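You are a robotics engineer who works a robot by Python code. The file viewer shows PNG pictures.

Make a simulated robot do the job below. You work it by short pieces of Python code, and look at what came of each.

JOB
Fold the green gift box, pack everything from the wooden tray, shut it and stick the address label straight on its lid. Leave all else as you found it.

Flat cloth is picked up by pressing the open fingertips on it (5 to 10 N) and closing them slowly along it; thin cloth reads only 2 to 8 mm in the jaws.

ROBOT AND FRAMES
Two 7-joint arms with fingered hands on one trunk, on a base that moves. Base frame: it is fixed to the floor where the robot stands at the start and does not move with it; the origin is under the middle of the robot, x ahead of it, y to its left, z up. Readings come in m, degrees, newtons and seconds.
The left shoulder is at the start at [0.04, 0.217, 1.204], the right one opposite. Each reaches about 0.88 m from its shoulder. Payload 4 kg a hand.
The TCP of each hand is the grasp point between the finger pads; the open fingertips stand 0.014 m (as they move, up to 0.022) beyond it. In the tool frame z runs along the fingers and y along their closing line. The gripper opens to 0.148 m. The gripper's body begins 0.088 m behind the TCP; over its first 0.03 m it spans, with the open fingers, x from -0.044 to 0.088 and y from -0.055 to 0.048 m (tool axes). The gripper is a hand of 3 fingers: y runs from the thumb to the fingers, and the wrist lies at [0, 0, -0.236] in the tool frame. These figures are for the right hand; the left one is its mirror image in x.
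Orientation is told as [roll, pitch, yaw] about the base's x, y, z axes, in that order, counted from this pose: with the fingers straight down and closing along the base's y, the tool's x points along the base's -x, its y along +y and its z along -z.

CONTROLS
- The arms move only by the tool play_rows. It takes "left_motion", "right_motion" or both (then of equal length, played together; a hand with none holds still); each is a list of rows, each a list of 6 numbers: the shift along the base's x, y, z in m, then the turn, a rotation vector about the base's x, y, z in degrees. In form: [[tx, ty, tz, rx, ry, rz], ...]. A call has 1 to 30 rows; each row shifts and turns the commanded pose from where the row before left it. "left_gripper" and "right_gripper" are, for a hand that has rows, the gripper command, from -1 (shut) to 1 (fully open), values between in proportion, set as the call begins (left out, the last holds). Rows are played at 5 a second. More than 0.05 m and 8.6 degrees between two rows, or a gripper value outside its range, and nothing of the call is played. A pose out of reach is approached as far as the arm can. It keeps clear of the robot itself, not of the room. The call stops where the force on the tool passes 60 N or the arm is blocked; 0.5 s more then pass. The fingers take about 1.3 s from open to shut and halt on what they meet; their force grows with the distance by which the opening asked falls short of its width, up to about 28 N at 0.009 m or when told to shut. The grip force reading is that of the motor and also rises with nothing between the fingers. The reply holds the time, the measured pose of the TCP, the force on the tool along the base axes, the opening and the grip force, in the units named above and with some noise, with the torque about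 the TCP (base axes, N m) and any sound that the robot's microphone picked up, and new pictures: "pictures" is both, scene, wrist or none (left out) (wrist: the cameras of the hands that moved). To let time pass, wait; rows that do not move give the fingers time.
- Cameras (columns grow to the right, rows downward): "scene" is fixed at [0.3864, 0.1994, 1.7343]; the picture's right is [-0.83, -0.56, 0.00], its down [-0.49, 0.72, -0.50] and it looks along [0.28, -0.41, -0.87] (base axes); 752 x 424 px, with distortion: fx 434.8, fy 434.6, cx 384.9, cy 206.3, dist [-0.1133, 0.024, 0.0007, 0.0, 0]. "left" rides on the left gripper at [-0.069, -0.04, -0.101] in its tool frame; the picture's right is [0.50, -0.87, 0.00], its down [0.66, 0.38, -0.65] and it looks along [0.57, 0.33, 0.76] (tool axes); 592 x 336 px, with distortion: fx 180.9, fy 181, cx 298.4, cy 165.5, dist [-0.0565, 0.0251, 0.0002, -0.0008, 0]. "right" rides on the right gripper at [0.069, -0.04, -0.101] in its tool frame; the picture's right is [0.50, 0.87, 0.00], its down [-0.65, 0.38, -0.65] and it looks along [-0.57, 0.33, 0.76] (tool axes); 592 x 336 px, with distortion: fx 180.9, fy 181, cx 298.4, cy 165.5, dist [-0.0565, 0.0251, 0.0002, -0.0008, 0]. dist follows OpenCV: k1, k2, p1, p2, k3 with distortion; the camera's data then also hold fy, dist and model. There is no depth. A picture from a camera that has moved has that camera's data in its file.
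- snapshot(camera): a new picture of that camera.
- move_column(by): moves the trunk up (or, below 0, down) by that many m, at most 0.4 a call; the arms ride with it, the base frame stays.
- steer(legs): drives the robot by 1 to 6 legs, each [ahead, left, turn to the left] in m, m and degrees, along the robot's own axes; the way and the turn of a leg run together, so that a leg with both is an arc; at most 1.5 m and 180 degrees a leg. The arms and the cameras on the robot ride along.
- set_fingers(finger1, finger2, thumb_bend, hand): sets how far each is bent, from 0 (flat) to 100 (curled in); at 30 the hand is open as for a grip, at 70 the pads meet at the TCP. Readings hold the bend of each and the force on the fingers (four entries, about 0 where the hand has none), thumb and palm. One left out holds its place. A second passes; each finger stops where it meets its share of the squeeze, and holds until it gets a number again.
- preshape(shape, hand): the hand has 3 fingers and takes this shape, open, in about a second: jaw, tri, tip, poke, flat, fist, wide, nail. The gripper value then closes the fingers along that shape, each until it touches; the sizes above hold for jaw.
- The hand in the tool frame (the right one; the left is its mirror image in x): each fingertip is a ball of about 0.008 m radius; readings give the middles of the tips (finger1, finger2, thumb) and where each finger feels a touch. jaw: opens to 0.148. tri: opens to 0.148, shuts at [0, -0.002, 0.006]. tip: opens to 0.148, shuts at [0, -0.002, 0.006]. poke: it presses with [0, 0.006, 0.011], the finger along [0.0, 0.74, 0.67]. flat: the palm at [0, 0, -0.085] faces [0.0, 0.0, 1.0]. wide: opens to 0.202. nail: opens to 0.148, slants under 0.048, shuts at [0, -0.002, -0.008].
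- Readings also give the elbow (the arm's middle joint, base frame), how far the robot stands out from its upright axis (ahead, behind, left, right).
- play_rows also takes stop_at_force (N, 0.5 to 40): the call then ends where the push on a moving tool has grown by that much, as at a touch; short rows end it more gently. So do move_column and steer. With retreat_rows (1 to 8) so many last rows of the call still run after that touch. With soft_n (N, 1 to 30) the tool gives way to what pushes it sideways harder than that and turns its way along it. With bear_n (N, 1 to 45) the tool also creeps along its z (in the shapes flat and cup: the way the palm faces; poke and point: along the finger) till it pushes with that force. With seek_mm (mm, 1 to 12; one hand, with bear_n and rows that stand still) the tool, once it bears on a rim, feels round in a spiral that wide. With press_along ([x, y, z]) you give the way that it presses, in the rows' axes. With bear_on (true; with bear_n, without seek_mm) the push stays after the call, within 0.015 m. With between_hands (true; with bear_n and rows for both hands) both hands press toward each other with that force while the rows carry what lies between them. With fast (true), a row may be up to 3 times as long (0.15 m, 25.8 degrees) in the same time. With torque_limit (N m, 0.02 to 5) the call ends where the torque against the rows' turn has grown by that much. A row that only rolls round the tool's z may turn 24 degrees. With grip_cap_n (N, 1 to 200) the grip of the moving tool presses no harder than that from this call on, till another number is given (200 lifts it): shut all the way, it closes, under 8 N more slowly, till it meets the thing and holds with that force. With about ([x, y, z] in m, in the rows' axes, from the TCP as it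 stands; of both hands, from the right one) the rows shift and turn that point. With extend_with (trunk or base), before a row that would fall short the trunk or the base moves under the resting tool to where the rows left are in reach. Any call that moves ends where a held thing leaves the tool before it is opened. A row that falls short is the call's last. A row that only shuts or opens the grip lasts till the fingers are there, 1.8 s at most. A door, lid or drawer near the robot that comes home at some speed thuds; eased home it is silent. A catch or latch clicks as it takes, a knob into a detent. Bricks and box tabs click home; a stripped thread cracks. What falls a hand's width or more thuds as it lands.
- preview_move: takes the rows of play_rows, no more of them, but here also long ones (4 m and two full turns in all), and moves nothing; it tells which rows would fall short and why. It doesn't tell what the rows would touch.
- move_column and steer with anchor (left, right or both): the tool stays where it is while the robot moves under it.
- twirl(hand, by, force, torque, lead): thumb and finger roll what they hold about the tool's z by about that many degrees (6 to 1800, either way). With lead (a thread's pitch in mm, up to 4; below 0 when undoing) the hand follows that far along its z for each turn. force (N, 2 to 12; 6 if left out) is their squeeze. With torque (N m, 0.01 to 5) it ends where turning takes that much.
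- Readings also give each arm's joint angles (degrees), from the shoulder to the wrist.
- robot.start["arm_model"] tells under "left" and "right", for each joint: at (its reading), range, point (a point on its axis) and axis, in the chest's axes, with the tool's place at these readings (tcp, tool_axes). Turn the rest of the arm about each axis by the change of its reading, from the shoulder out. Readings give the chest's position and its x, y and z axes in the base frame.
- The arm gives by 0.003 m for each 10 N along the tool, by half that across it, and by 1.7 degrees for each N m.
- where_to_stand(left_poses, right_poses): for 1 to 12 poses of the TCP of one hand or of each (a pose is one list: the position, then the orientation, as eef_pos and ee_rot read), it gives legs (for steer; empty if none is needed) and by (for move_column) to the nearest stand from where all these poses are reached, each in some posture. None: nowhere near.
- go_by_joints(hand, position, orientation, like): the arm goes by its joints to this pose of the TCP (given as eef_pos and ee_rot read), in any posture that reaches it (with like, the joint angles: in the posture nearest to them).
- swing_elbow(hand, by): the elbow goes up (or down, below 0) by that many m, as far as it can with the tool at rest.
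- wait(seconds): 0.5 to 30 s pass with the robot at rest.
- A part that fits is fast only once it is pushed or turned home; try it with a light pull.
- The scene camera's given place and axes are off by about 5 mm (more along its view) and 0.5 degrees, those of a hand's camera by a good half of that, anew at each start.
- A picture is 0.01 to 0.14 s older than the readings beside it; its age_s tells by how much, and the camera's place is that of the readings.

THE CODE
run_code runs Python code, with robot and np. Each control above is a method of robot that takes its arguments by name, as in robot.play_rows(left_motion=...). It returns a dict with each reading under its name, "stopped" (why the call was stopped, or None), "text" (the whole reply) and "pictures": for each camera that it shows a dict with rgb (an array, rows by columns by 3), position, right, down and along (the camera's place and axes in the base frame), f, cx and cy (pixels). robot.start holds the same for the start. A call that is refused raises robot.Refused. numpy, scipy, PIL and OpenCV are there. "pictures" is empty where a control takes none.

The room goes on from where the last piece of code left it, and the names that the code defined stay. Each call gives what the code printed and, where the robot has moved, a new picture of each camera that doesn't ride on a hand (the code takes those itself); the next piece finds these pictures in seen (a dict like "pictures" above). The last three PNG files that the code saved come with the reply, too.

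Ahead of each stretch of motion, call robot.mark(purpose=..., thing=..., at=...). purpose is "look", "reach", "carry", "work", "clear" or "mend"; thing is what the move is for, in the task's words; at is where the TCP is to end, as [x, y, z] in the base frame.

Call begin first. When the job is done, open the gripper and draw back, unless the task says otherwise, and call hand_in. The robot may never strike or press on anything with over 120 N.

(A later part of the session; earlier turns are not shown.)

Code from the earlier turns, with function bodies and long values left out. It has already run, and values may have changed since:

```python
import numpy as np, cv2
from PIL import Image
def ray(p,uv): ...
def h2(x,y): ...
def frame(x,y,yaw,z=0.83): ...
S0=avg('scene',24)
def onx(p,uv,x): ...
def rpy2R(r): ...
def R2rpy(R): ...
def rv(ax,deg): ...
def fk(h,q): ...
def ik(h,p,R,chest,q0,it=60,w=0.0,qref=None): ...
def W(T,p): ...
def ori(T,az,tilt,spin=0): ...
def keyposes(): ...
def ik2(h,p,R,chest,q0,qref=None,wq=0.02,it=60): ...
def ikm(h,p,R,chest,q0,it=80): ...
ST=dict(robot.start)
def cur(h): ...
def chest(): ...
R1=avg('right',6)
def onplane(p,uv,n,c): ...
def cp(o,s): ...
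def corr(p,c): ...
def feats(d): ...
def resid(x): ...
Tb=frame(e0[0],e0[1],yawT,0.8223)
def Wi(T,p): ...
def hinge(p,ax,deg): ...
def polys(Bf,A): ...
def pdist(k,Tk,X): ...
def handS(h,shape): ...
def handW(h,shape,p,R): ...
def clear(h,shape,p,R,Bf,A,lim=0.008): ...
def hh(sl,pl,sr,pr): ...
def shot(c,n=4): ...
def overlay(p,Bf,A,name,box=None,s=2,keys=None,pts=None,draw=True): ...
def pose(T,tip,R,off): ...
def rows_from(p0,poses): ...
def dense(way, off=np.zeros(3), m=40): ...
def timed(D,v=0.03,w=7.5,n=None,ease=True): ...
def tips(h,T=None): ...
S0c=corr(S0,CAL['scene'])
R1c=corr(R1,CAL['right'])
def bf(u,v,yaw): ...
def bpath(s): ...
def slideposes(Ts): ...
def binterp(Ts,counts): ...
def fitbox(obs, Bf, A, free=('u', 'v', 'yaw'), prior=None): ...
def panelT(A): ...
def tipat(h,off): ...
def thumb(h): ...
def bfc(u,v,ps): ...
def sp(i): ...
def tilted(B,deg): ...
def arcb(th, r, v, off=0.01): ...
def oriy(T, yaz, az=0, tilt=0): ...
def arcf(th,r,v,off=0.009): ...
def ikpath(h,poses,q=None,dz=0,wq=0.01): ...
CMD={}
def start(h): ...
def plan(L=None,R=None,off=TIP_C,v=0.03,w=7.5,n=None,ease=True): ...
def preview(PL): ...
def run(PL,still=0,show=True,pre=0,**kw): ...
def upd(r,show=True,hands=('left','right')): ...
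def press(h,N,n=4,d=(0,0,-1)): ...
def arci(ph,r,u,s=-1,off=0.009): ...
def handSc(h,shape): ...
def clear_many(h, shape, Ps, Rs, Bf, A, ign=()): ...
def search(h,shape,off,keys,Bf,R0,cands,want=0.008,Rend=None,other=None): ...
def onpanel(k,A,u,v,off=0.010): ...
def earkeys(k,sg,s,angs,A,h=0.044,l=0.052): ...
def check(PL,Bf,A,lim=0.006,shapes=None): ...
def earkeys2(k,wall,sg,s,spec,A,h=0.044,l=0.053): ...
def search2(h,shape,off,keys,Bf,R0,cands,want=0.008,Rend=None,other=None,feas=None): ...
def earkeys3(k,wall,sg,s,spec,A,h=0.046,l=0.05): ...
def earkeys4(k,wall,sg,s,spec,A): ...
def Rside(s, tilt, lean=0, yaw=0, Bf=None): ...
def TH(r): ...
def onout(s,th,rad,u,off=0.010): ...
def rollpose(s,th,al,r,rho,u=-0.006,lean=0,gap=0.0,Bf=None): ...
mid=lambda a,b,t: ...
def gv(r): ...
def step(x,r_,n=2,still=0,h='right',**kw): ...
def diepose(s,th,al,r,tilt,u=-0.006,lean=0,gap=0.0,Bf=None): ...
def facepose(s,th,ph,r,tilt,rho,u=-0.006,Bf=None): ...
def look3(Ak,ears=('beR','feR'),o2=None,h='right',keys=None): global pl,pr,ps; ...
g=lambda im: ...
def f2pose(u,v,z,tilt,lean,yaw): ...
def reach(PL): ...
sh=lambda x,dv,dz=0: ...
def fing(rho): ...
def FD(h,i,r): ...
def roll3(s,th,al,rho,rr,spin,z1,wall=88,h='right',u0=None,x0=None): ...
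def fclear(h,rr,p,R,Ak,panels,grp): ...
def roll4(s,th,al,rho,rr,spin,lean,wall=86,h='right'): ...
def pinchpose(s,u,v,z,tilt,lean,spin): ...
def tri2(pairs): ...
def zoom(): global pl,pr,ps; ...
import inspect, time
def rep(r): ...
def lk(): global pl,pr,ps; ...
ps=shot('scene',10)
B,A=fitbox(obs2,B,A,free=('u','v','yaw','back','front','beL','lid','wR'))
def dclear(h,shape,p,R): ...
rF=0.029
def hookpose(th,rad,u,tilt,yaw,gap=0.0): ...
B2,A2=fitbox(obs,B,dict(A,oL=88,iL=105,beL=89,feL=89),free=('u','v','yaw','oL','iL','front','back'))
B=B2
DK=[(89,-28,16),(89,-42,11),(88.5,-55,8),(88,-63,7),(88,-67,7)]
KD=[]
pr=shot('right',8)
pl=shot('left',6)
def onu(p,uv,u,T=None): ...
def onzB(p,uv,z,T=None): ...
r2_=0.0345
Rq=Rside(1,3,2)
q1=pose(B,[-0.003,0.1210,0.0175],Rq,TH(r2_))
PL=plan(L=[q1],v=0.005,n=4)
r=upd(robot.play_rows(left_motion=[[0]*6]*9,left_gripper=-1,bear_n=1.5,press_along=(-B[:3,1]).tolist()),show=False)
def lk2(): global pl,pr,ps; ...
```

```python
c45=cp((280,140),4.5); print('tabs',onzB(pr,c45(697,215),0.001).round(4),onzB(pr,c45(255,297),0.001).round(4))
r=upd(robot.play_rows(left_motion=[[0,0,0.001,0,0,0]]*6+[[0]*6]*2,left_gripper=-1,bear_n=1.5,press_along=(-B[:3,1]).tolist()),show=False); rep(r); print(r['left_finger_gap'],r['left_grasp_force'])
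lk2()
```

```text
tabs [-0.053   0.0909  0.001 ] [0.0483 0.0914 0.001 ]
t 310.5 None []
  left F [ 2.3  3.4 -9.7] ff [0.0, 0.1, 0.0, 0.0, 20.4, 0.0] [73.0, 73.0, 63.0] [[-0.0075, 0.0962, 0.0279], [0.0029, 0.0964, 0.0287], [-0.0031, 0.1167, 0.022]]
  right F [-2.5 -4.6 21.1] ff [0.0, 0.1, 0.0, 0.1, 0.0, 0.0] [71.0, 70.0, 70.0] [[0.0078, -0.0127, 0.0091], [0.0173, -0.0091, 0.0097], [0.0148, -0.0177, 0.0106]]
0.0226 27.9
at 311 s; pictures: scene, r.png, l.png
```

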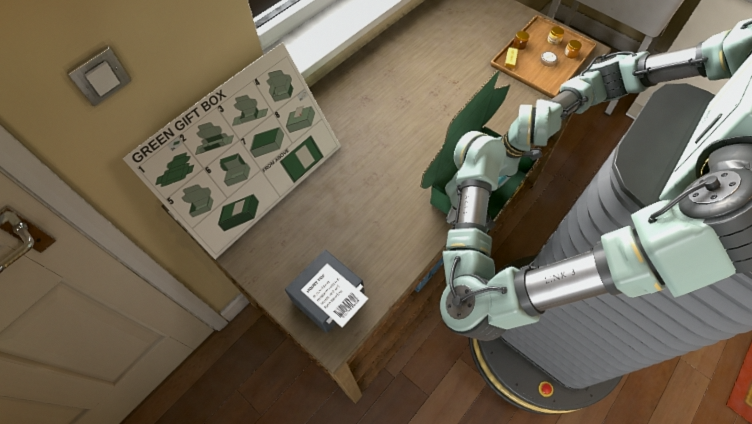

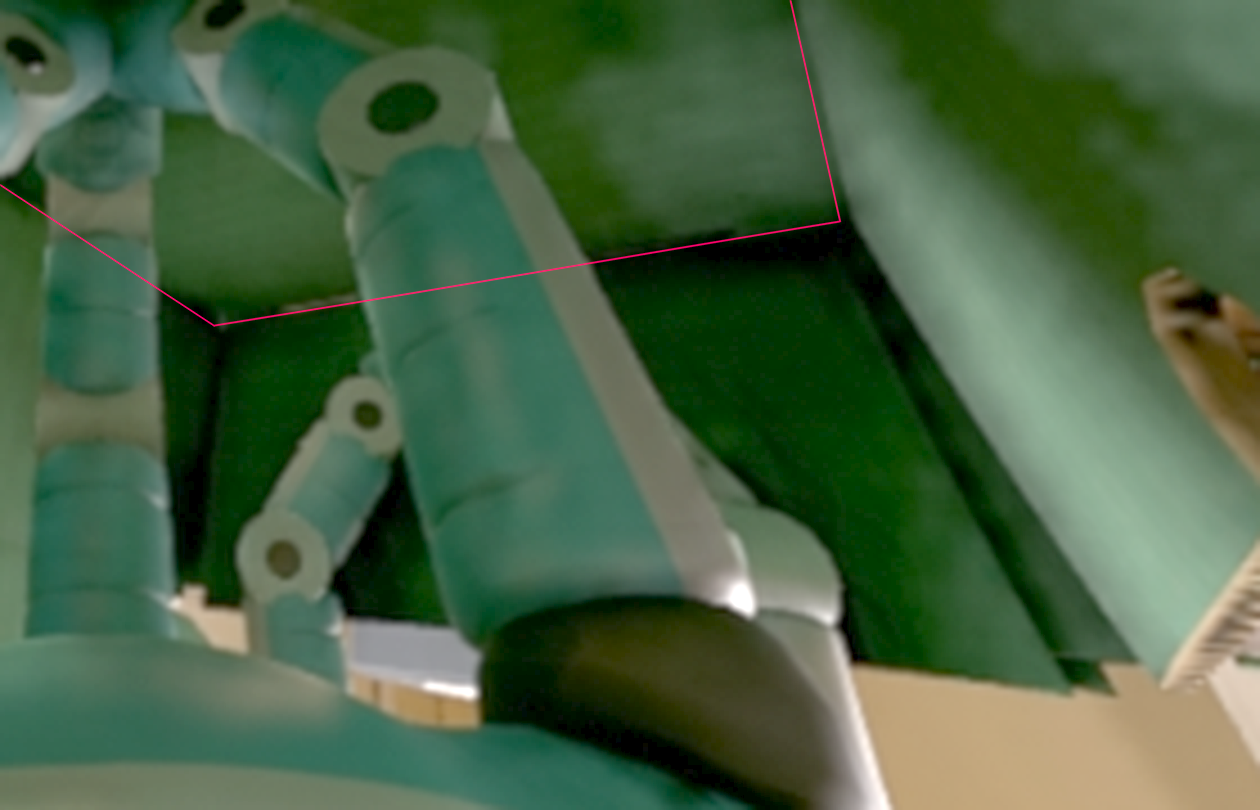

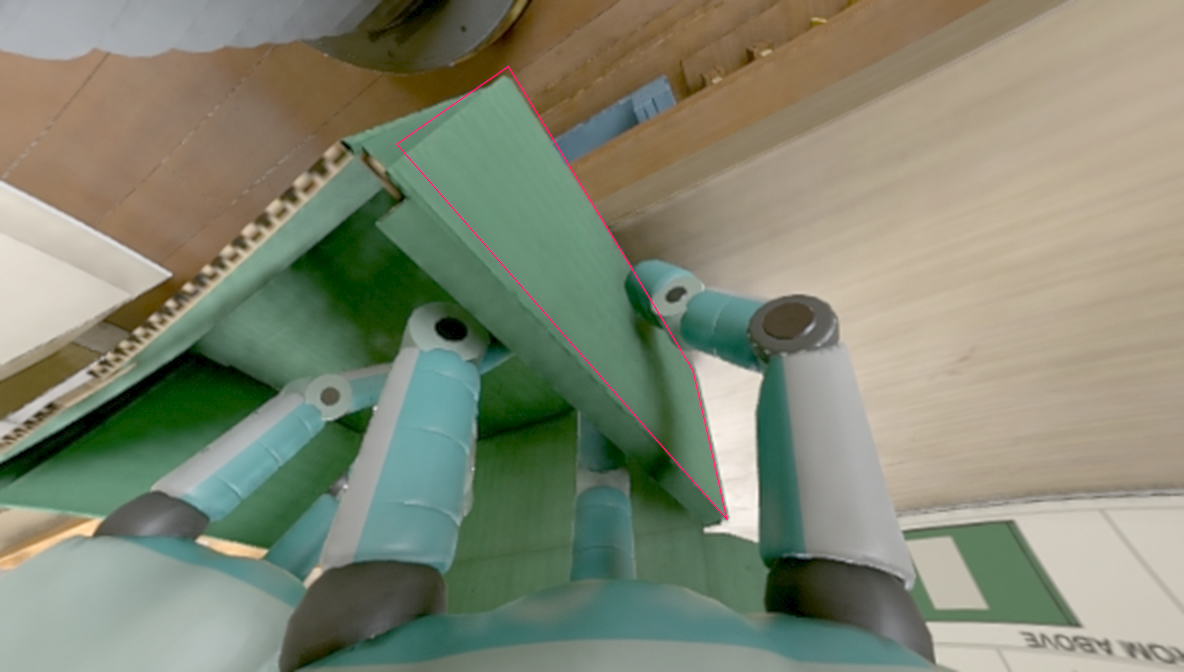

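```python
r=upd(robot.play_rows(left_motion=[[0,0,-0.0018,0,0,0]]*7+[[0]*6]*2),show=False); rep(r); print(r['left_finger_gap'],r['left_grasp_force'])
lk2()
```

```text
t 312.4 None ['heard: click, click']
  left F [-4.3  5.9 14.7] ff [0.0, 0.0, 0.1, 0.1, 27.0, 0.0] [73.0, 73.0, 63.0] [[-0.008, 0.0968, 0.0236], [0.0026, 0.0975, 0.0231], [-0.0015, 0.1155, 0.0173]]
  right F [ 0.7 -3.  17.9] ff [0.0, 0.0, 0.0, 0.0, 0.1, 0.0] [71.0, 70.0, 70.0] [[0.0078, -0.0127, 0.0088], [0.0173, -0.0091, 0.0094], [0.0148, -0.0177, 0.0103]]
0.0232 27.5
at 312 s; pictures: scene, r.png, l.png
```

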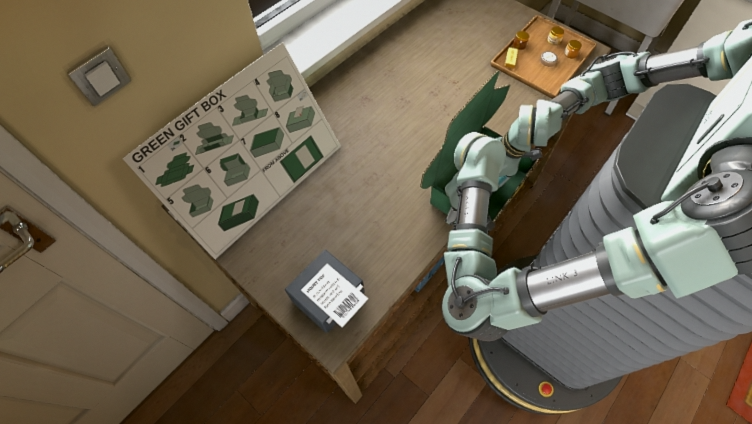

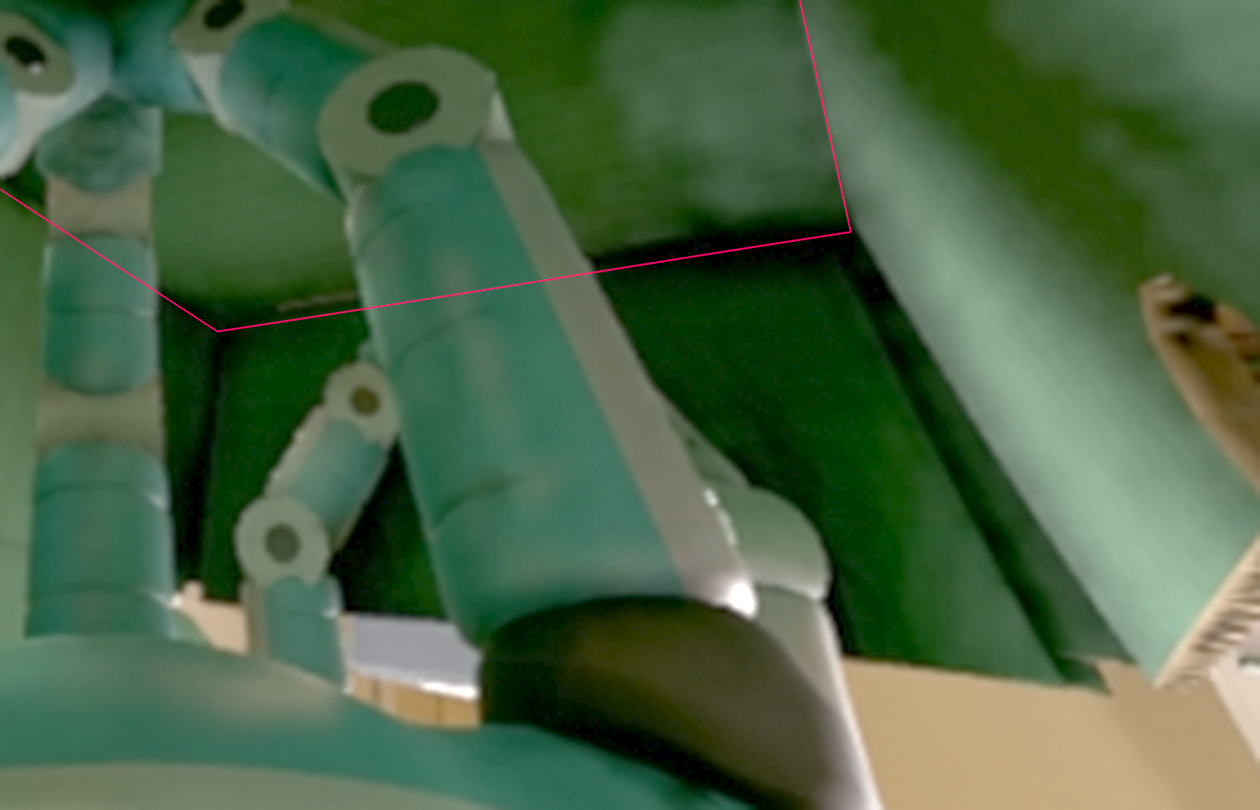

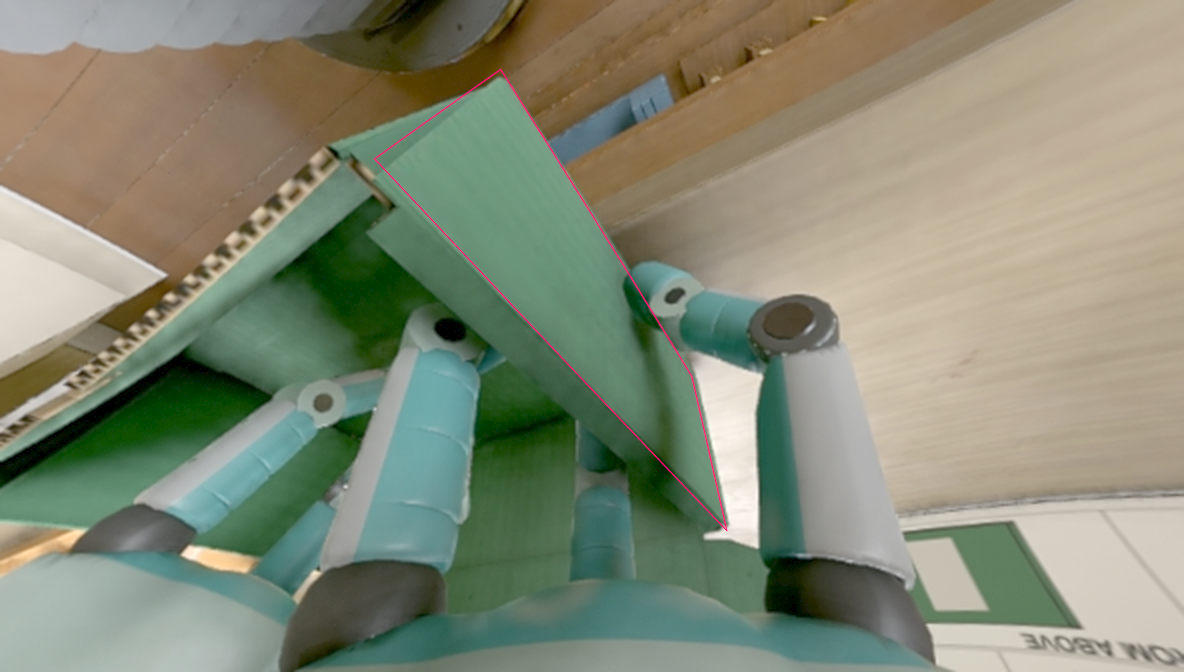

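```python
A.update(oL=90,iL=180,beL=90,feL=90,front=84,back=81)
Bn=bf(0.15,0.055,0.0)
robot.mark(purpose='carry',thing='green gift box',at=list(map(float,W(Bn,[0,0.1,0.025]))))
r=upd(robot.play_rows(left_motion=[[0,0,0.0022,0,0,0]]*3,right_motion=[[0,0,0.0015,0,0,0]]*3),show=False); rep(r)
CMD.clear()
Tm=Bn@np.linalg.inv(B)
mv=lambda x:(W(Tm,x[0]),Tm[:3,:3]@x[1])
PL=plan(L=[mv(cur('left'))],R=[mv(cur('right'))],v=0.016); print(len(PL['left']),reach(PL))
```

```text
t 313.3 None []
  left F [-2.4  4.7  2. ] ff [0.0, 0.0, 0.1, 0.0, 23.9, 0.0] [73.0, 73.0, 63.0] [[-0.0081, 0.0974, 0.0247], [0.0029, 0.0968, 0.0258], [-0.0016, 0.1161, 0.0184]]
  right F [ 0.3 -3.1 11.5] ff [0.0, 0.0, 0.1, 0.1, 0.1, 0.1] [71.0, 70.0, 70.0] [[0.0079, -0.0127, 0.0089], [0.0174, -0.0091, 0.0095], [0.0149, -0.0177, 0.0104]]
10 True
at 313 s; pictures: scene
```

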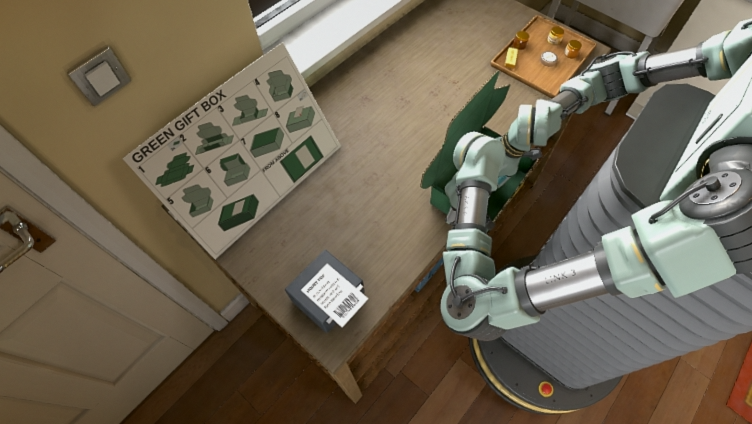

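```python
rows={h+'_motion':rows_from(start(h),x) for h,x in PL.items()}
rows['right_motion']=[[0,0,0.0028,0,0,0]]*2+rows['right_motion']; rows['left_motion']=[[0]*6]*2+rows['left_motion']
r=upd(robot.play_rows(**rows),show=False); B=Bn; rep(r)
ps=shot('scene',10); pl=shot('left',4); pr=shot('right',4)
Image.fromarray(g(overlay(ps,B,A,None,box=(380,0,620,230),s=4.5))).save('s.png')
Image.fromarray(g(overlay(pl,B,A,None,s=2,keys=['oL','front']))).save('l.png'); Image.fromarray(g(overlay(pr,B,A,None,s=2,keys=['base','front','back']))).save('r.png')
```

```text
t 317.0 None []
  left F [0.  0.6 2.7] ff [0.0, 0.0, 0.0, 0.0, 21.5, 0.0] [73.0, 73.0, 64.0] [[-0.0076, 0.0928, 0.0248], [0.0031, 0.0931, 0.0243], [-0.0017, 0.1129, 0.019]]
  right F [-0.5  0.7 -0.6] ff [0.0, 0.1, 0.1, 0.0, 0.1, 0.1] [71.0, 70.0, 70.0] [[0.0085, -0.0142, 0.0088], [0.0179, -0.0105, 0.0093], [0.0155, -0.0192, 0.0101]]
at 317 s; pictures: scene, s.png, l.png, r.png
```

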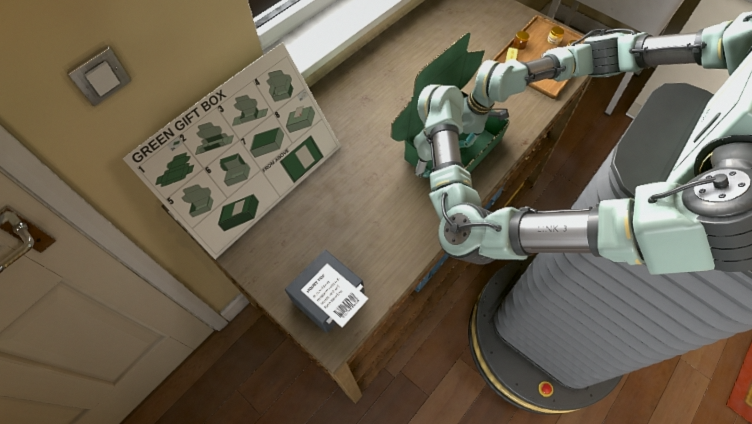

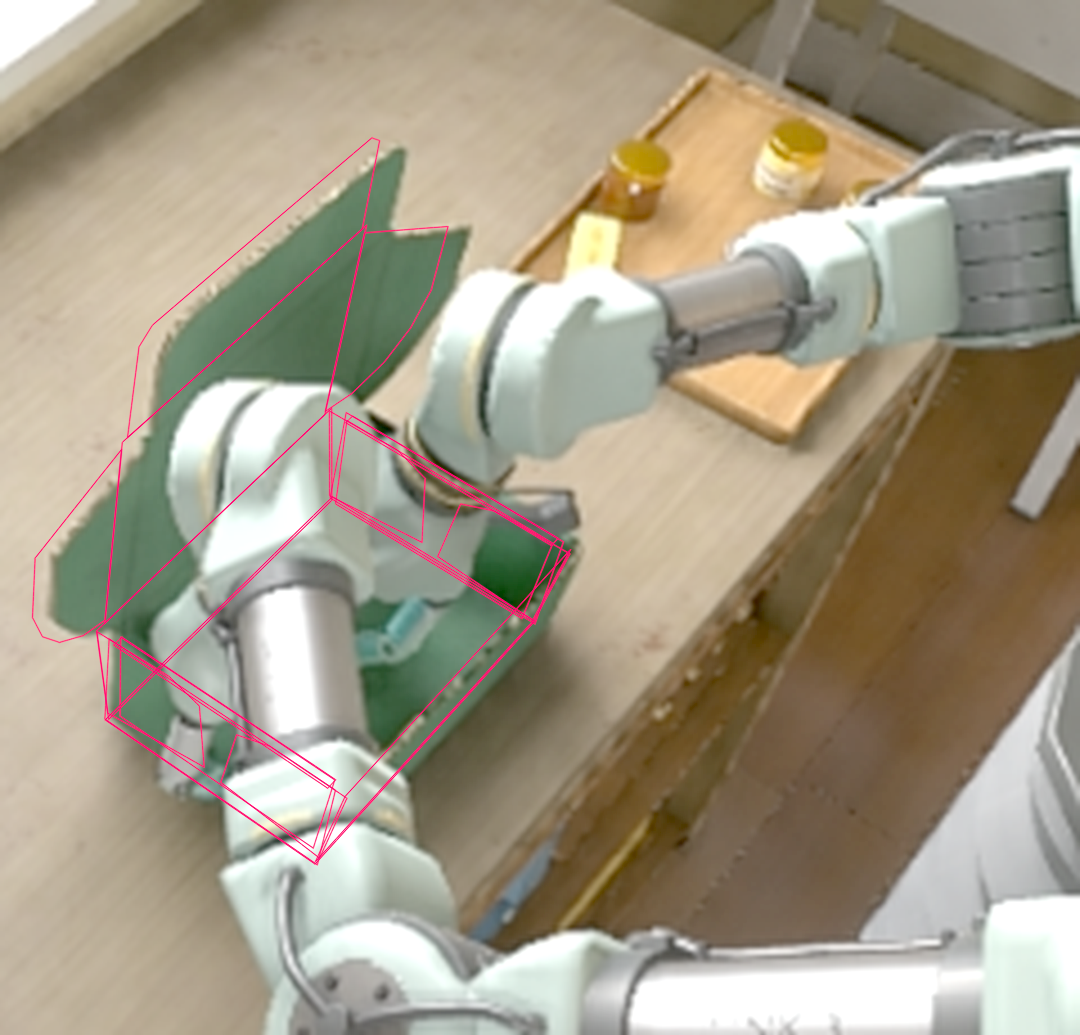

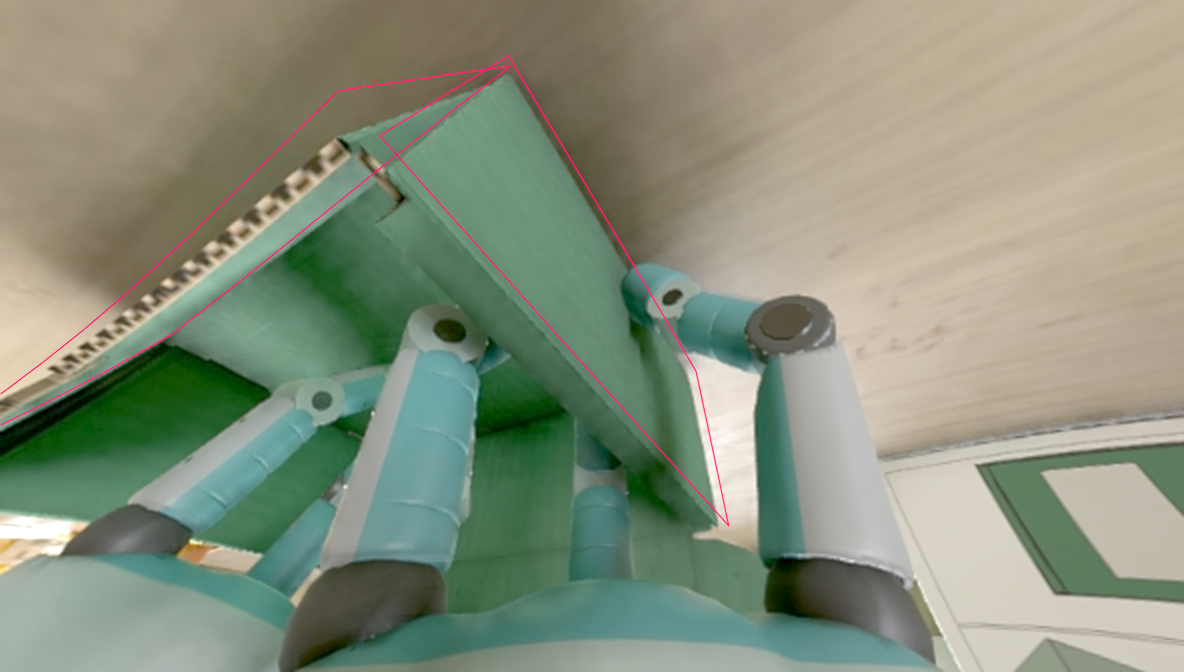

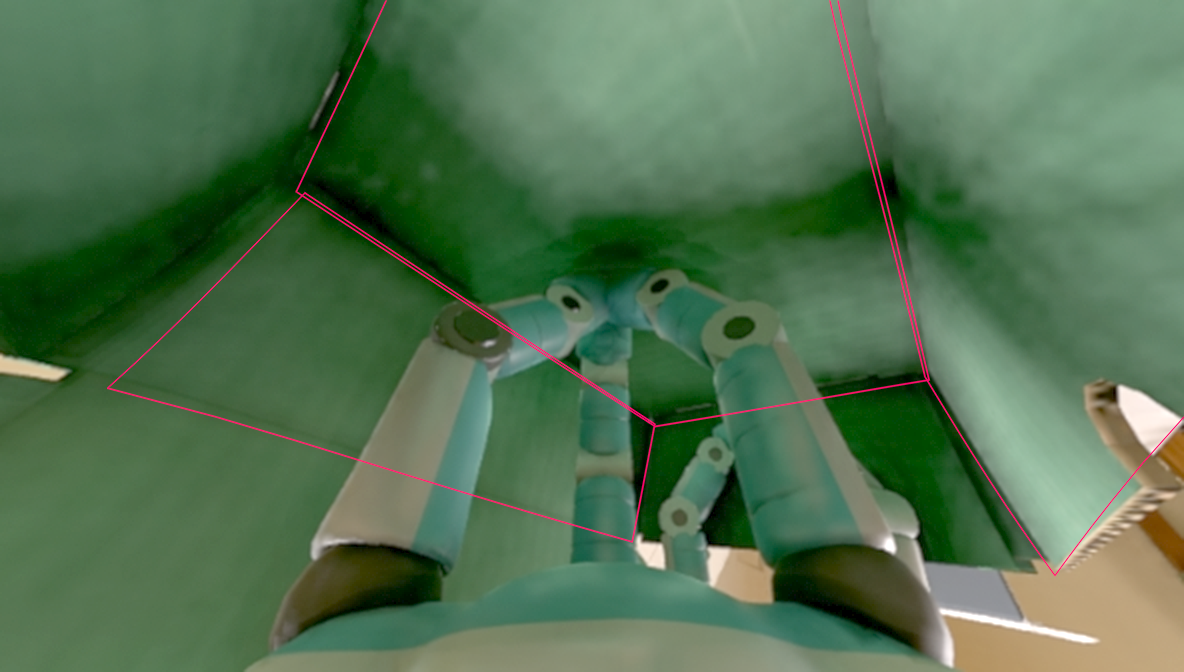

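```python
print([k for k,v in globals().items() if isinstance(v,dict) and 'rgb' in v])
print(Wi(Tb,S0['position']),Wi(Tb,R1['position']),S0.get('name'),R1.get('name'))
Image.fromarray(g(overlay(S0,B,A,None,box=(485,8,605,105),s=10,draw=False))).save('s.png')
Image.fromarray(g(overlay(R1,B,A,None,s=2,draw=False))).save('r.png')
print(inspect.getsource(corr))
```

```text
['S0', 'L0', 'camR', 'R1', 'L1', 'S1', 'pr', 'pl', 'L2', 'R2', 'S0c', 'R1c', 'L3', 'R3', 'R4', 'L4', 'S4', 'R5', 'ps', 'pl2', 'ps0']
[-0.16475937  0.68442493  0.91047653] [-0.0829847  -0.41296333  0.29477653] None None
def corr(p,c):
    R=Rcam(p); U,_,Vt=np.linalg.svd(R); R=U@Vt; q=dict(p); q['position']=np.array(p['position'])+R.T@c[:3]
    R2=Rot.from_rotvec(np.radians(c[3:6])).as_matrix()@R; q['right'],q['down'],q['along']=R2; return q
at 317 s; pictures: s.png, r.png
```

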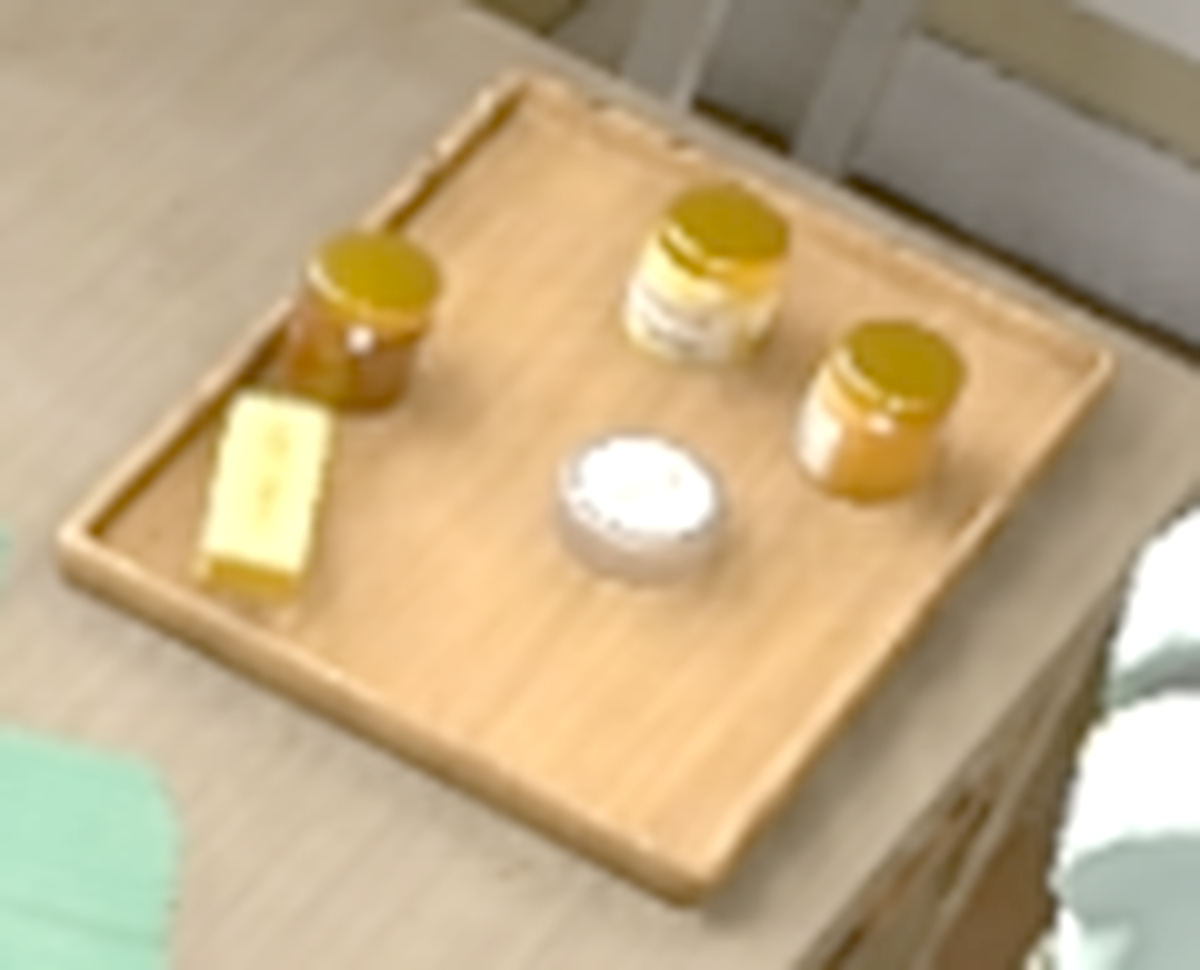

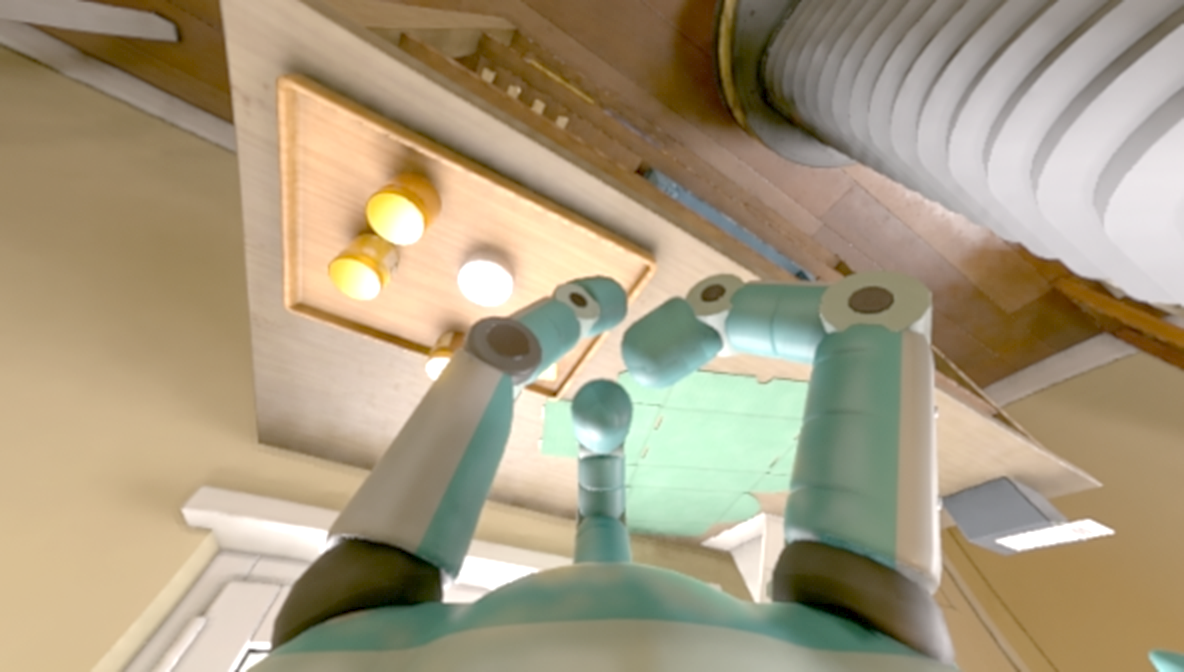

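```python
s10=cp((485,8),10)
Image.fromarray(g(overlay(R1,B,A,None,box=(150,70,290,200),s=7,draw=False))).save('r.png')
for n,a,b in [('orange',(899,363),(396,214)),('light',(727,222),(355,276)),('tin',(640,487),(486,281))]:
    X,e=tri2([(S0c,s10(*a)),(R1c,h2(*b))]); print(n,Wi(Tb,X).round(4),e)
def oz(p,uv,z): return onzB(p,uv,z,Tb)
for z in (0.045,0.055): print('dark',oz(S0c,s10(376,272),z).round(4), 'lid dia',np.linalg.norm(oz(S0c,s10(310,268),z)-oz(S0c,s10(442,280),z)).round(4))
print('tin dia',np.linalg.norm(oz(S0c,s10(556,485),0.025)-oz(S0c,s10(726,500),0.025)).round(4),'jar body',np.linalg.norm(oz(S0c,s10(624,295),0.02)-oz(S0c,s10(775,312),0.02)).round(4))
for z in (0.018,0.025):
    Q=np.array([oz(S0c,s10(*q),z) for q in [(236,393),(333,405),(303,573),(201,553)]]); print('bar',Q.round(4).tolist(),Q.mean(0).round(4),np.linalg.norm(Q-np.roll(Q,1,0),axis=1).round(4))
```

```text
orange [ 0.0832 -0.4889  0.0386] [1.0, 1.0]
light [ 0.1544 -0.5083  0.0409] [1.0, 1.0]
tin [ 0.1234 -0.4107  0.0157] [1.4, 1.4]
dark [ 0.2238 -0.4066  0.045 ] lid dia 0.0405
dark [ 0.2193 -0.394   0.055 ] lid dia 0.04
tin dia 0.0518 jar body 0.0479
bar [[0.239, -0.3612, 0.018], [0.2137, -0.3768, 0.018], [0.1819, -0.3061, 0.018], [0.2093, -0.2928, 0.018]] [ 0.211  -0.3342  0.018 ] [0.0745 0.0298 0.0776 0.0305]
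bar [[0.2359, -0.353, 0.025], [0.2107, -0.3685, 0.025], [0.1792, -0.2983, 0.025], [0.2064, -0.2852, 0.025]] [ 0.208  -0.3262  0.025 ] [0.0739 0.0295 0.0769 0.0303]
at 317 s; pictures: r.png
```

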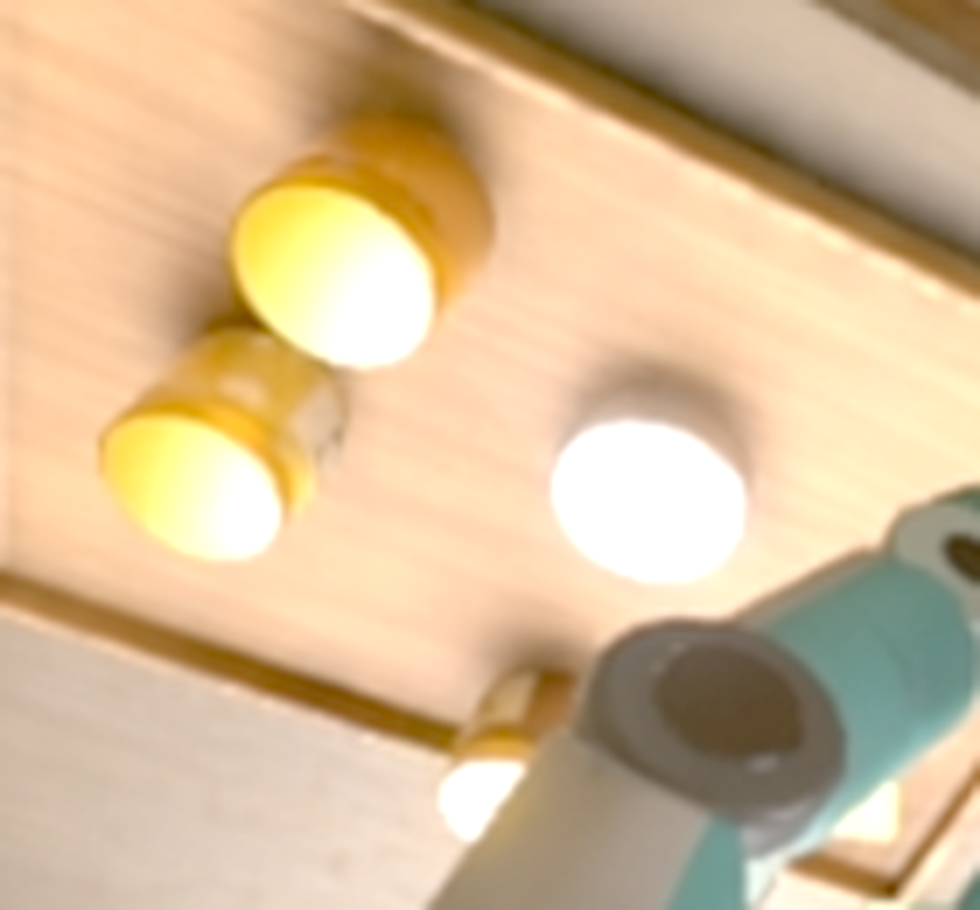

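```python
s45=cp((380,0),4.5)
obs=[(pl,h2(508,76),'oL',(-0.075,0.1107)),(pl,h2(590,220),'oL',(-0.075,0.1112),(0.075,0.1112)),(pl,h2(718,524),'oL',(0.075,0.1848)),(pl,h2(342,142),'front',(-0.147,0.1087)),
     (pr,h2(324,100),'base',(0.039,-0.1045)),(pr,h2(68,378),'back',(0.147,-0.103)),(pr,h2(1066,572),'front',(-0.147,0.1087)),
     (ps,s45(392,237),'lid',(0.291,-0.1018)),(ps,s45(471,229),'wR',(0.262,-0.165)),(ps,s45(578,545),'front',(-0.147,-0.1087)),(ps,s45(500,668),'front',(-0.074,-0.1),(-0.074,0.1)),(ps,s45(111,712),'oL',(0.075,0.1107))]
B,A=fitbox(obs,B,A,free=('u','v','yaw','front','back','lid','wR'))
print(ST["right joints allow a turn about the tool's z of"],ST['right_joint angles'])
from scipy.optimize import differential_evolution, minimize
IT={'bar':dict(r=0.036,z=0.0105,h=0.018),'tin':dict(r=0.0395,z=0.0115,h=0.02,R=0.026),'j':dict(r=0.0365,z=0.026,h=0.047,R=0.023)}
HS={k:handS('right',v['r'])[0] for k,v in IT.items()}
def hpts(k,u,v,yaz,lean):
    R=oriy(np.eye(4),yaz,180,lean); S=HS[k]; off=np.array([0,-0.0077 if k=='bar' else 0,0.006]); return (S[:,:3]-off)@R.T+[u,v,IT[k]['z']],S[:,3]
def dwalls(X,r):
    z=X[:,2]; up=np.maximum(z-0.075,0); f=lambda d:np.where(up>0,np.hypot(np.maximum(d,0),up),d)
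    zc=np.minimum(z,0.073)
    return min((f(0.1045-np.abs(X[:,1]))-r).min(),(f(X[:,0]+0.073+0.07*zc)-r).min(),(0.073+0.14*zc-0.03*up-X[:,0]-r).min())
def ditem(X,r,k,u,v,yaz):
    dz=np.maximum(X[:,2]-IT[k]['h'],0); D=X[:,:2]-[u,v]
    if k=='bar':
        a=np.radians(yaz); y=D@[np.cos(a),np.sin(a)]; x=D@[-np.sin(a),np.cos(a)]; dh=np.hypot(np.maximum(np.abs(y)-0.015,0),np.maximum(np.abs(x)-0.038,0))
    else: dh=np.hypot(*D.T)-IT[k]['R']
    return (np.where(dz>0,np.hypot(np.maximum(dh,0),dz),dh)-r).min()
def outline(k,u,v,yaz):
    if k=='bar':
        a=np.radians(yaz); y=np.array([np.cos(a),np.sin(a)]); x=np.array([-y[1],y[0]]); P_=np.array([[u,v]+sx*0.038*x+sy*0.015*y for sx in(-1,-.5,0,.5,1) for sy in(-1,0,1)]); return np.c_[P_,np.zeros(len(P_))],np.zeros(len(P_))
    return np.array([[u,v,0.]]),np.array([IT[k]['R']])
def score(x,order,ybar,verb=False):
    c=[]; pl_=[]
    for i,k in enumerate(order):
        u,v,y=x[3*i:3*i+3]; y=ybar if k=='bar' else y; X,r=hpts(k,u,v,y,4 if k=='j' else 0); O,ro=outline(k,u,v,y)
        m=[dwalls(X,r),(O[:,0]-ro+0.064).min(),(0.070-O[:,0]-ro).min(),(0.096-np.abs(O[:,1])-ro).min()]+[ditem(X,r,*q) for q in pl_]+[ditem(O,ro,*q) for q in pl_]
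        c+=m; pl_.append((k,u,v,y))
        if verb: print(k,round(u,3),round(v,3),round(y),np.round(np.array(m)*1000).astype(int))
    c=np.array(c); ys=[q[3] for q in pl_]
    return np.log(np.exp(-c/0.001).sum())*0.001+np.abs(np.diff(ys)).sum()*0.00001
t0=time.time()
for order,ybar in [(['bar','tin','j','j','j'],0),(['tin','bar','j','j','j'],90)]:
    best=None; rng=np.random.default_rng(0)
    while time.time()-t0<(25 if ybar==0 else 50):
        x0=np.array([[rng.uniform(-.03,.03),rng.uniform(-.06,.06),rng.uniform(0,110)] for _ in order]).ravel(); sc_=np.tile([.01,.01,20],5)
        o=minimize(lambda z:score(z*sc_,order,ybar)*1000,x0/sc_,method='L-BFGS-B',bounds=[(-4,4),(-8,8),(-1,6)]*5,options=dict(maxiter=25))
        if best is None or o.fun<best[0]: best=(o.fun,o.x*sc_)
    print(best[0]); score(best[1],order,ybar,True)
```

```text
{'u': (0.1484, 0.0006), 'v': (0.0491, 0.0004), 'yaw': (-1.8, 0.2), 'front': (84.0, 0.6), 'back': (81.2, 3.7), 'lid': (14.3, 5.3), 'wR': (13.5, 2.3)} res [ 1.9  1.2 -0.1  1.1 -5.   2.8  0.6 -3.3  1.  -0.5  2.1 -2.2 -3.8 -0.7
 -2.5 -0.  -0.3  1.8  0.5 -0.5 -0.6 -1.3]
[200.0, -160.0] [49.1, 11.4, -70.1, 82.0, 67.2, -96.4, -17.9]
8.779275890736136
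bar 0.005 0.016 0 [-5 54 50 42]
tin -0.022 -0.045 -20 [ 2 16 66 25 -8  0]
j -0.027 0.001 -20 [-5 14 74 72  2 -2 -5 -3]
j -0.024 0.069 -20 [-3 17 71  4  4 44 -1 -2 65 23]
j 0.026 -0.051 -20 [-2 67 21 22  9 -4  8 74  7 -1 29 84]
4.7433689917724475
tin -0.029 0.072 88 [-2  9 73 -2]
bar 0.007 0.013 90 [ 1 33 25 68 -2 18]
j 0.019 -0.053 71 [-1 60 28 20 65 16 85 28]
j 0.019 0.052 71 [ 5 60 28 21 -4 -1 36  3  1 59]
j -0.013 -0.024 64 [27 28 60 49 32 -1  1 38 48 -1 -3 36]
at 317 s; pictures: none, as the robot has not moved
```

```python
IT={'bar':dict(r=0.034,z=0.0105,h=0.018),'tin':dict(r=0.0375,z=0.0115,h=0.02,R=0.026),'j':dict(r=0.0345,z=0.030,h=0.047,R=0.023)}
HS={k:handS('right',v['r'])[0] for k,v in IT.items()}
sc_=np.tile([.01,.01,20],5)
for order,ybar,x0 in [(['bar','tin','j','j','j'],90,[0,-.054,90, -.027,.054,70, .028,-.008,40, .028,.05,30, -.028,-.008,20]),
                      (['tin','bar','j','j','j'],90,[-.027,.054,90, 0,-.054,90, .028,.05,90, .028,-.008,60, -.028,-.008,20]),
                      (['tin','bar','j','j','j'],0,[-.027,.05,90, -.03,-.035,0, .028,0,0, .028,.052,20, .028,-.052,-20]),
                      (['bar','tin','j','j','j'],30,[-.0,-.06,30, .028,.0,30, -.028,.0,30, .028,.05,30, -.028,.055,70]),
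                      (['tin','bar','j','j','j'],90,[-.027,-.0,90, 0,-.054,90, .028,.05,90, -.028,.055,90, .028,-.008,90]),
                      (['tin','bar','j','j','j'],0,[-.0,-.0,90, -.035,-.045,0, .028,.05,90, -.028,.055,90, .028,-.05,90])]:
    o=minimize(lambda z:score(z*sc_,order,ybar)*1000,np.array(x0)/sc_,method='L-BFGS-B',bounds=[(-4,4),(-8,8),(-1.5,6)]*5,options=dict(maxiter=70))
    print(round(o.fun,1)); score(o.x*sc_,order,ybar,True)
```

```text
-0.1
bar 0.0 -0.055 90 [ 3 26 32 26]
tin -0.034 0.054 69 [ 5  4 78 16 50 69]
j 0.022 0.0 49 [ 3 63 25 73 10 17 18 29]
j 0.019 0.05 48 [ 3 60 28 23 57 10  4 67  4  3]
j -0.025 -0.014 33 [ 3 16 72 59 10  5  3 23  3 20  3 32]
-1.3
tin -0.033 0.057 72 [ 4  5 77 13]
bar 0.0 -0.054 90 [ 4 26 32 27 50 70]
j 0.02 0.063 81 [ 4 61 27 10  7 60  5 79]
j 0.02 0.011 79 [ 5 61 27 62  4 12  8 21 27  6]
j -0.026 -0.012 41 [ 5 15 73 61  5 10 35  5 20  4 42  6]
1.3
tin -0.028 0.043 38 [ 3 10 72 27]
bar -0.028 -0.035 0 [ 3 21 83 23 20 14]
j 0.013 0.001 0 [11 54 34 72 11  2 10  3]
j 0.022 0.055 0 [ 2 63 25 18  0 45  3  3 40  9]
j 0.021 -0.054 0 [ 3 62 26 19 62  2  3 45 60 11  9 63]
2.7
bar -0.002 -0.055 30 [ 4 30 40  0]
tin 0.008 0.007 30 [ 0 46 36 63  2  1]
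j -0.04 -0.005 60 [ 3  1 87 68 10  4  1  0]
j 0.025 0.053 65 [-1 66 22 20 35  1 20 53  0 42]
j -0.04 0.059 65 [ 0  1 87 14 53 25  3 -1 57 21 18 19]
-0.5
tin -0.034 0.011 69 [ 5  4 78 59]
bar -0.002 -0.054 90 [ 5 24 34 27  5 24]
j 0.021 0.046 90 [ 4 62 26 27 22 43 15 61]
j -0.024 0.068 88 [ 4 17 71  5  2 65 10  8 84  4]
j 0.02 -0.01 67 [ 4 61 27 63  3  3  4 19  9  5 10 44]
0.1
tin -0.032 0.016 50 [ 6  6 76 54]
bar -0.026 -0.052 0 [ 5 23 81  6 14  4]
j 0.019 0.035 81 [ 5 60 28 38 15 23  6 34]
j -0.021 0.068 91 [ 5 20 68  5  2 41  9  4 59  6]
j 0.019 -0.042 68 [ 6 60 28 31 11  5 21 48 28  7 31 71]
at 317 s; pictures: none, as the robot has not moved
```

```python
LAY={'tin':(-0.033,0.057,72),'bar':(0.0,-0.054,90),'j1':(0.020,0.062,81),'j2':(0.020,0.010,79),'j3':(-0.026,-0.013,41)}
def wingkeys(s,spec,A):
    k='wL' if s>0 else 'wR'; out=[]
    for ph,lid,a,d in spec:
        Ak=dict(A,**{k:ph,'lid':lid}); out.append((onpanel(k,Ak,0.147+a,s*(0.1018+d)),Ak))
    return out
def besttip(h,shape,R,tip,n):
    S,N=handS(h,shape); it=[i for i,x in enumerate(N) if x.endswith('tip') and (shape!='poke' or x=='thtip')]; j=max(it,key=lambda i:-(R@S[i,:3])@n); return W(B,tip)-R@S[j,:3],N[j]
def wclear(h,shape,R,tip,Ak,k):
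    T=panelT(Ak); n=-(B@T[k])[:3,2]; p,nm=besttip(h,shape,R,tip,n); X,r_,N=handW(h,shape,p,R); m=np.array([not(x.endswith('tip') or x.endswith('3')) for x in N]); m3=np.array([x.endswith('3') for x in N])
    d=[(pdist(k,B@T[k],X[m])-r_[m]).min(),(pdist(k,B@T[k],X[m3])-r_[m3]).min()+0.005]+[(pdist(q,B@T[q],X)-r_).min() for q in ('lid','tuck','back','front','o'+k[1],'s'+k[1])]+[(Wi(Tb,X)[:,2]-r_).min()]
    return min(d),(p,R)
Aw=dict(A,tuck=60)
WK=wingkeys(1,[(0,14,0.085,0.05),(30,22,0.085,0.048),(60,20,0.085,0.046),(98,20,0.085,0.045),(96,58,0.085,0.045)],Aw)
for shape in (0.008,'poke'):
    res=[]
    for az in range(66,125,12):
        for t in range(45,86,10):
            for sp_ in range(-90,91,30):
                R=ori(B,az,t,sp_); res.append(([round(wclear('left',shape,R,tip,Ak,'wL')[0]*1000) for tip,Ak in WK],az,t,sp_))
    res.sort(key=lambda x:-min(x[0])); print(shape,res[:6]); print([x for x in res if x[1]>=90][:4])
```

```text
0.008 [([5, 8, 10, 9, 9], 66, 85, -60), ([5, 8, 10, 9, 5], 66, 85, 60), ([4, 8, 9, 8, 4], 66, 65, -30), ([4, 8, 9, 8, 4], 66, 65, 90), ([6, 9, 10, 8, 3], 66, 75, -30), ([6, 9, 10, 8, 3], 66, 75, 90)]
[([0, 6, 8, 8, 0], 90, 55, -60), ([0, 6, 8, 8, 0], 90, 55, 60), ([1, 6, 9, 9, -1], 90, 65, -60), ([1, 6, 9, 9, -1], 90, 65, 60)]
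poke [([9, 11, 11, 9, 9], 90, 75, 90), ([9, 11, 11, 9, 9], 90, 85, 90), ([10, 11, 11, 8, 8], 78, 65, 60), ([9, 11, 11, 8, 8], 78, 75, 60), ([10, 11, 11, 8, 8], 78, 85, 90), ([9, 11, 11, 9, 8], 90, 65, 60)]
[([9, 11, 11, 9, 9], 90, 75, 90), ([9, 11, 11, 9, 9], 90, 85, 90), ([9, 11, 11, 9, 8], 90, 65, 60), ([8, 10, 11, 9, 8], 90, 75, 60)]
at 317 s; pictures: none, as the robot has not moved
```

```python
CMD.clear()
def vert(yaz,lean=0,T=None): return oriy(Tb if T is None else T,yaz,180,lean)
RW=ori(B,112,55,-40); LW=(W(B,[0.015,0.235,0.19]),RW)
pL,RL=cur('left'); pR,RR=cur('right')
la=(pL+[0,0,0.05],RL); lb=(pL+B[:3,:3]@np.array([0,0.005,0.095]),mid(RL,RW,0.08))
ra=(pR+B[:3,:3]@np.array([-0.008,-0.003,0.05]),RR); Rt=vert(75); rb=(pR+B[:3,:3]@np.array([-0.016,-0.02,0.10]),mid(RR,Rt,0.1))
robot.mark(purpose='clear',thing='green gift box',at=list(map(float,LW[0])))
PL=plan(L=[la,lb],R=[ra,rb],v=0.025); check(PL,B,A,0.003,{'left':0.028,'right':0.008})
CMD['left']=lb; CMD['right']=rb; over=(W(Tb,[0.115,-0.395,0.115]),Rt)
PL2=plan(L=[LW],R=[(W(Tb,[0.135,-0.15,0.135]),mid(RR,Rt,0.5)),over],v=0.04); check(PL2,B,A,0.01,{'left':0.028,'right':0.046}); CMD.clear()
print(reach({h:PL[h]+PL2[h] for h in PL}))
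```

```text
hands (16, 'wrist', 'wrist')
hands (89, 'wrist', 'wrist')
True
at 317 s; pictures: scene
```

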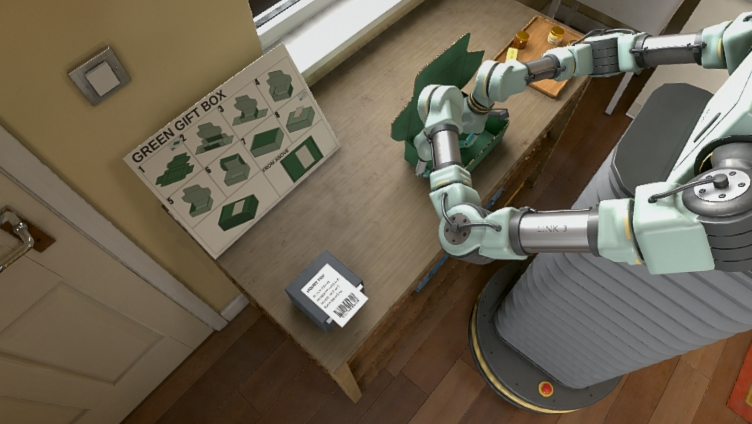

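```python
r=run(PL,show=False,pre=3,left_gripper=float(gv(0.028))); rep(r)
if not r['stopped']:
    robot.mark(purpose='reach',thing='tin on the wooden tray',at=list(map(float,W(Tb,[0.123,-0.411,0.018]))))
    PL2=plan(L=[LW],R=[(W(Tb,[0.135,-0.15,0.135]),mid(RR,Rt,0.5)),over],v=0.04)
    r=run(PL2,show=False,left_gripper=-1,right_gripper=float(gv(0.048))); rep(r); print(r['right_joint angles'],r['left_joint angles'])
ps=shot('scene',10); pl=shot('left',4); pr=shot('right',6); RT1=pr; ST1=ps
Image.fromarray(g(overlay(ps,B,A,None,box=(380,0,620,230),s=4.5))).save('s.png')
Image.fromarray(g(overlay(pl,B,A,None,s=2))).save('l.png'); Image.fromarray(overlay(pr,B,A,None,box=(100,0,480,290),s=3.5,draw=False)).save('r.png')
```

```text
t 320.9 None []
  left F [ 0.1  0.2 -0.7] ff [0.0, 0.0, 0.0, 0.0, 0.1, 0.1] [60.0, 59.0, 59.0] [[-0.0263, 0.0913, 0.1143], [0.0223, 0.0959, 0.1153], [-0.0063, 0.1342, 0.1092]]
  right F [ 0.1 -0.4  0.4] ff [0.1, 0.0, 0.0, 0.0, 0.0, 0.1] [71.0, 70.0, 70.0] [[-0.0066, -0.0256, 0.1107], [0.003, -0.0222, 0.111], [0.0003, -0.0308, 0.1119]]
t 323.8 None []
  left F [-0.5  0.2 -0.5] ff [0.0, 0.0, 0.0, 0.0, 0.0, 0.1] [71.0, 71.0, 70.0] [[0.0161, 0.2266, 0.1909], [0.0212, 0.2327, 0.1857], [0.0117, 0.2308, 0.1835]]
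  right F [-0.   0.7  0.2] ff [0.0, 0.0, 0.0, 0.1, 0.1, 0.1] [48.0, 48.0, 49.0] [[-0.0513, -0.4109, 0.1071], [0.029, -0.4301, 0.1078], [-0.0285, -0.4903, 0.1092]]
[51.8, 58.5, -55.4, 87.5, 106.3, -109.3, -16.5] [31.4, 43.8, -18.2, 88.8, 121.0, -89.9, 10.3]
at 324 s; pictures: scene, s.png, l.png, r.png
```

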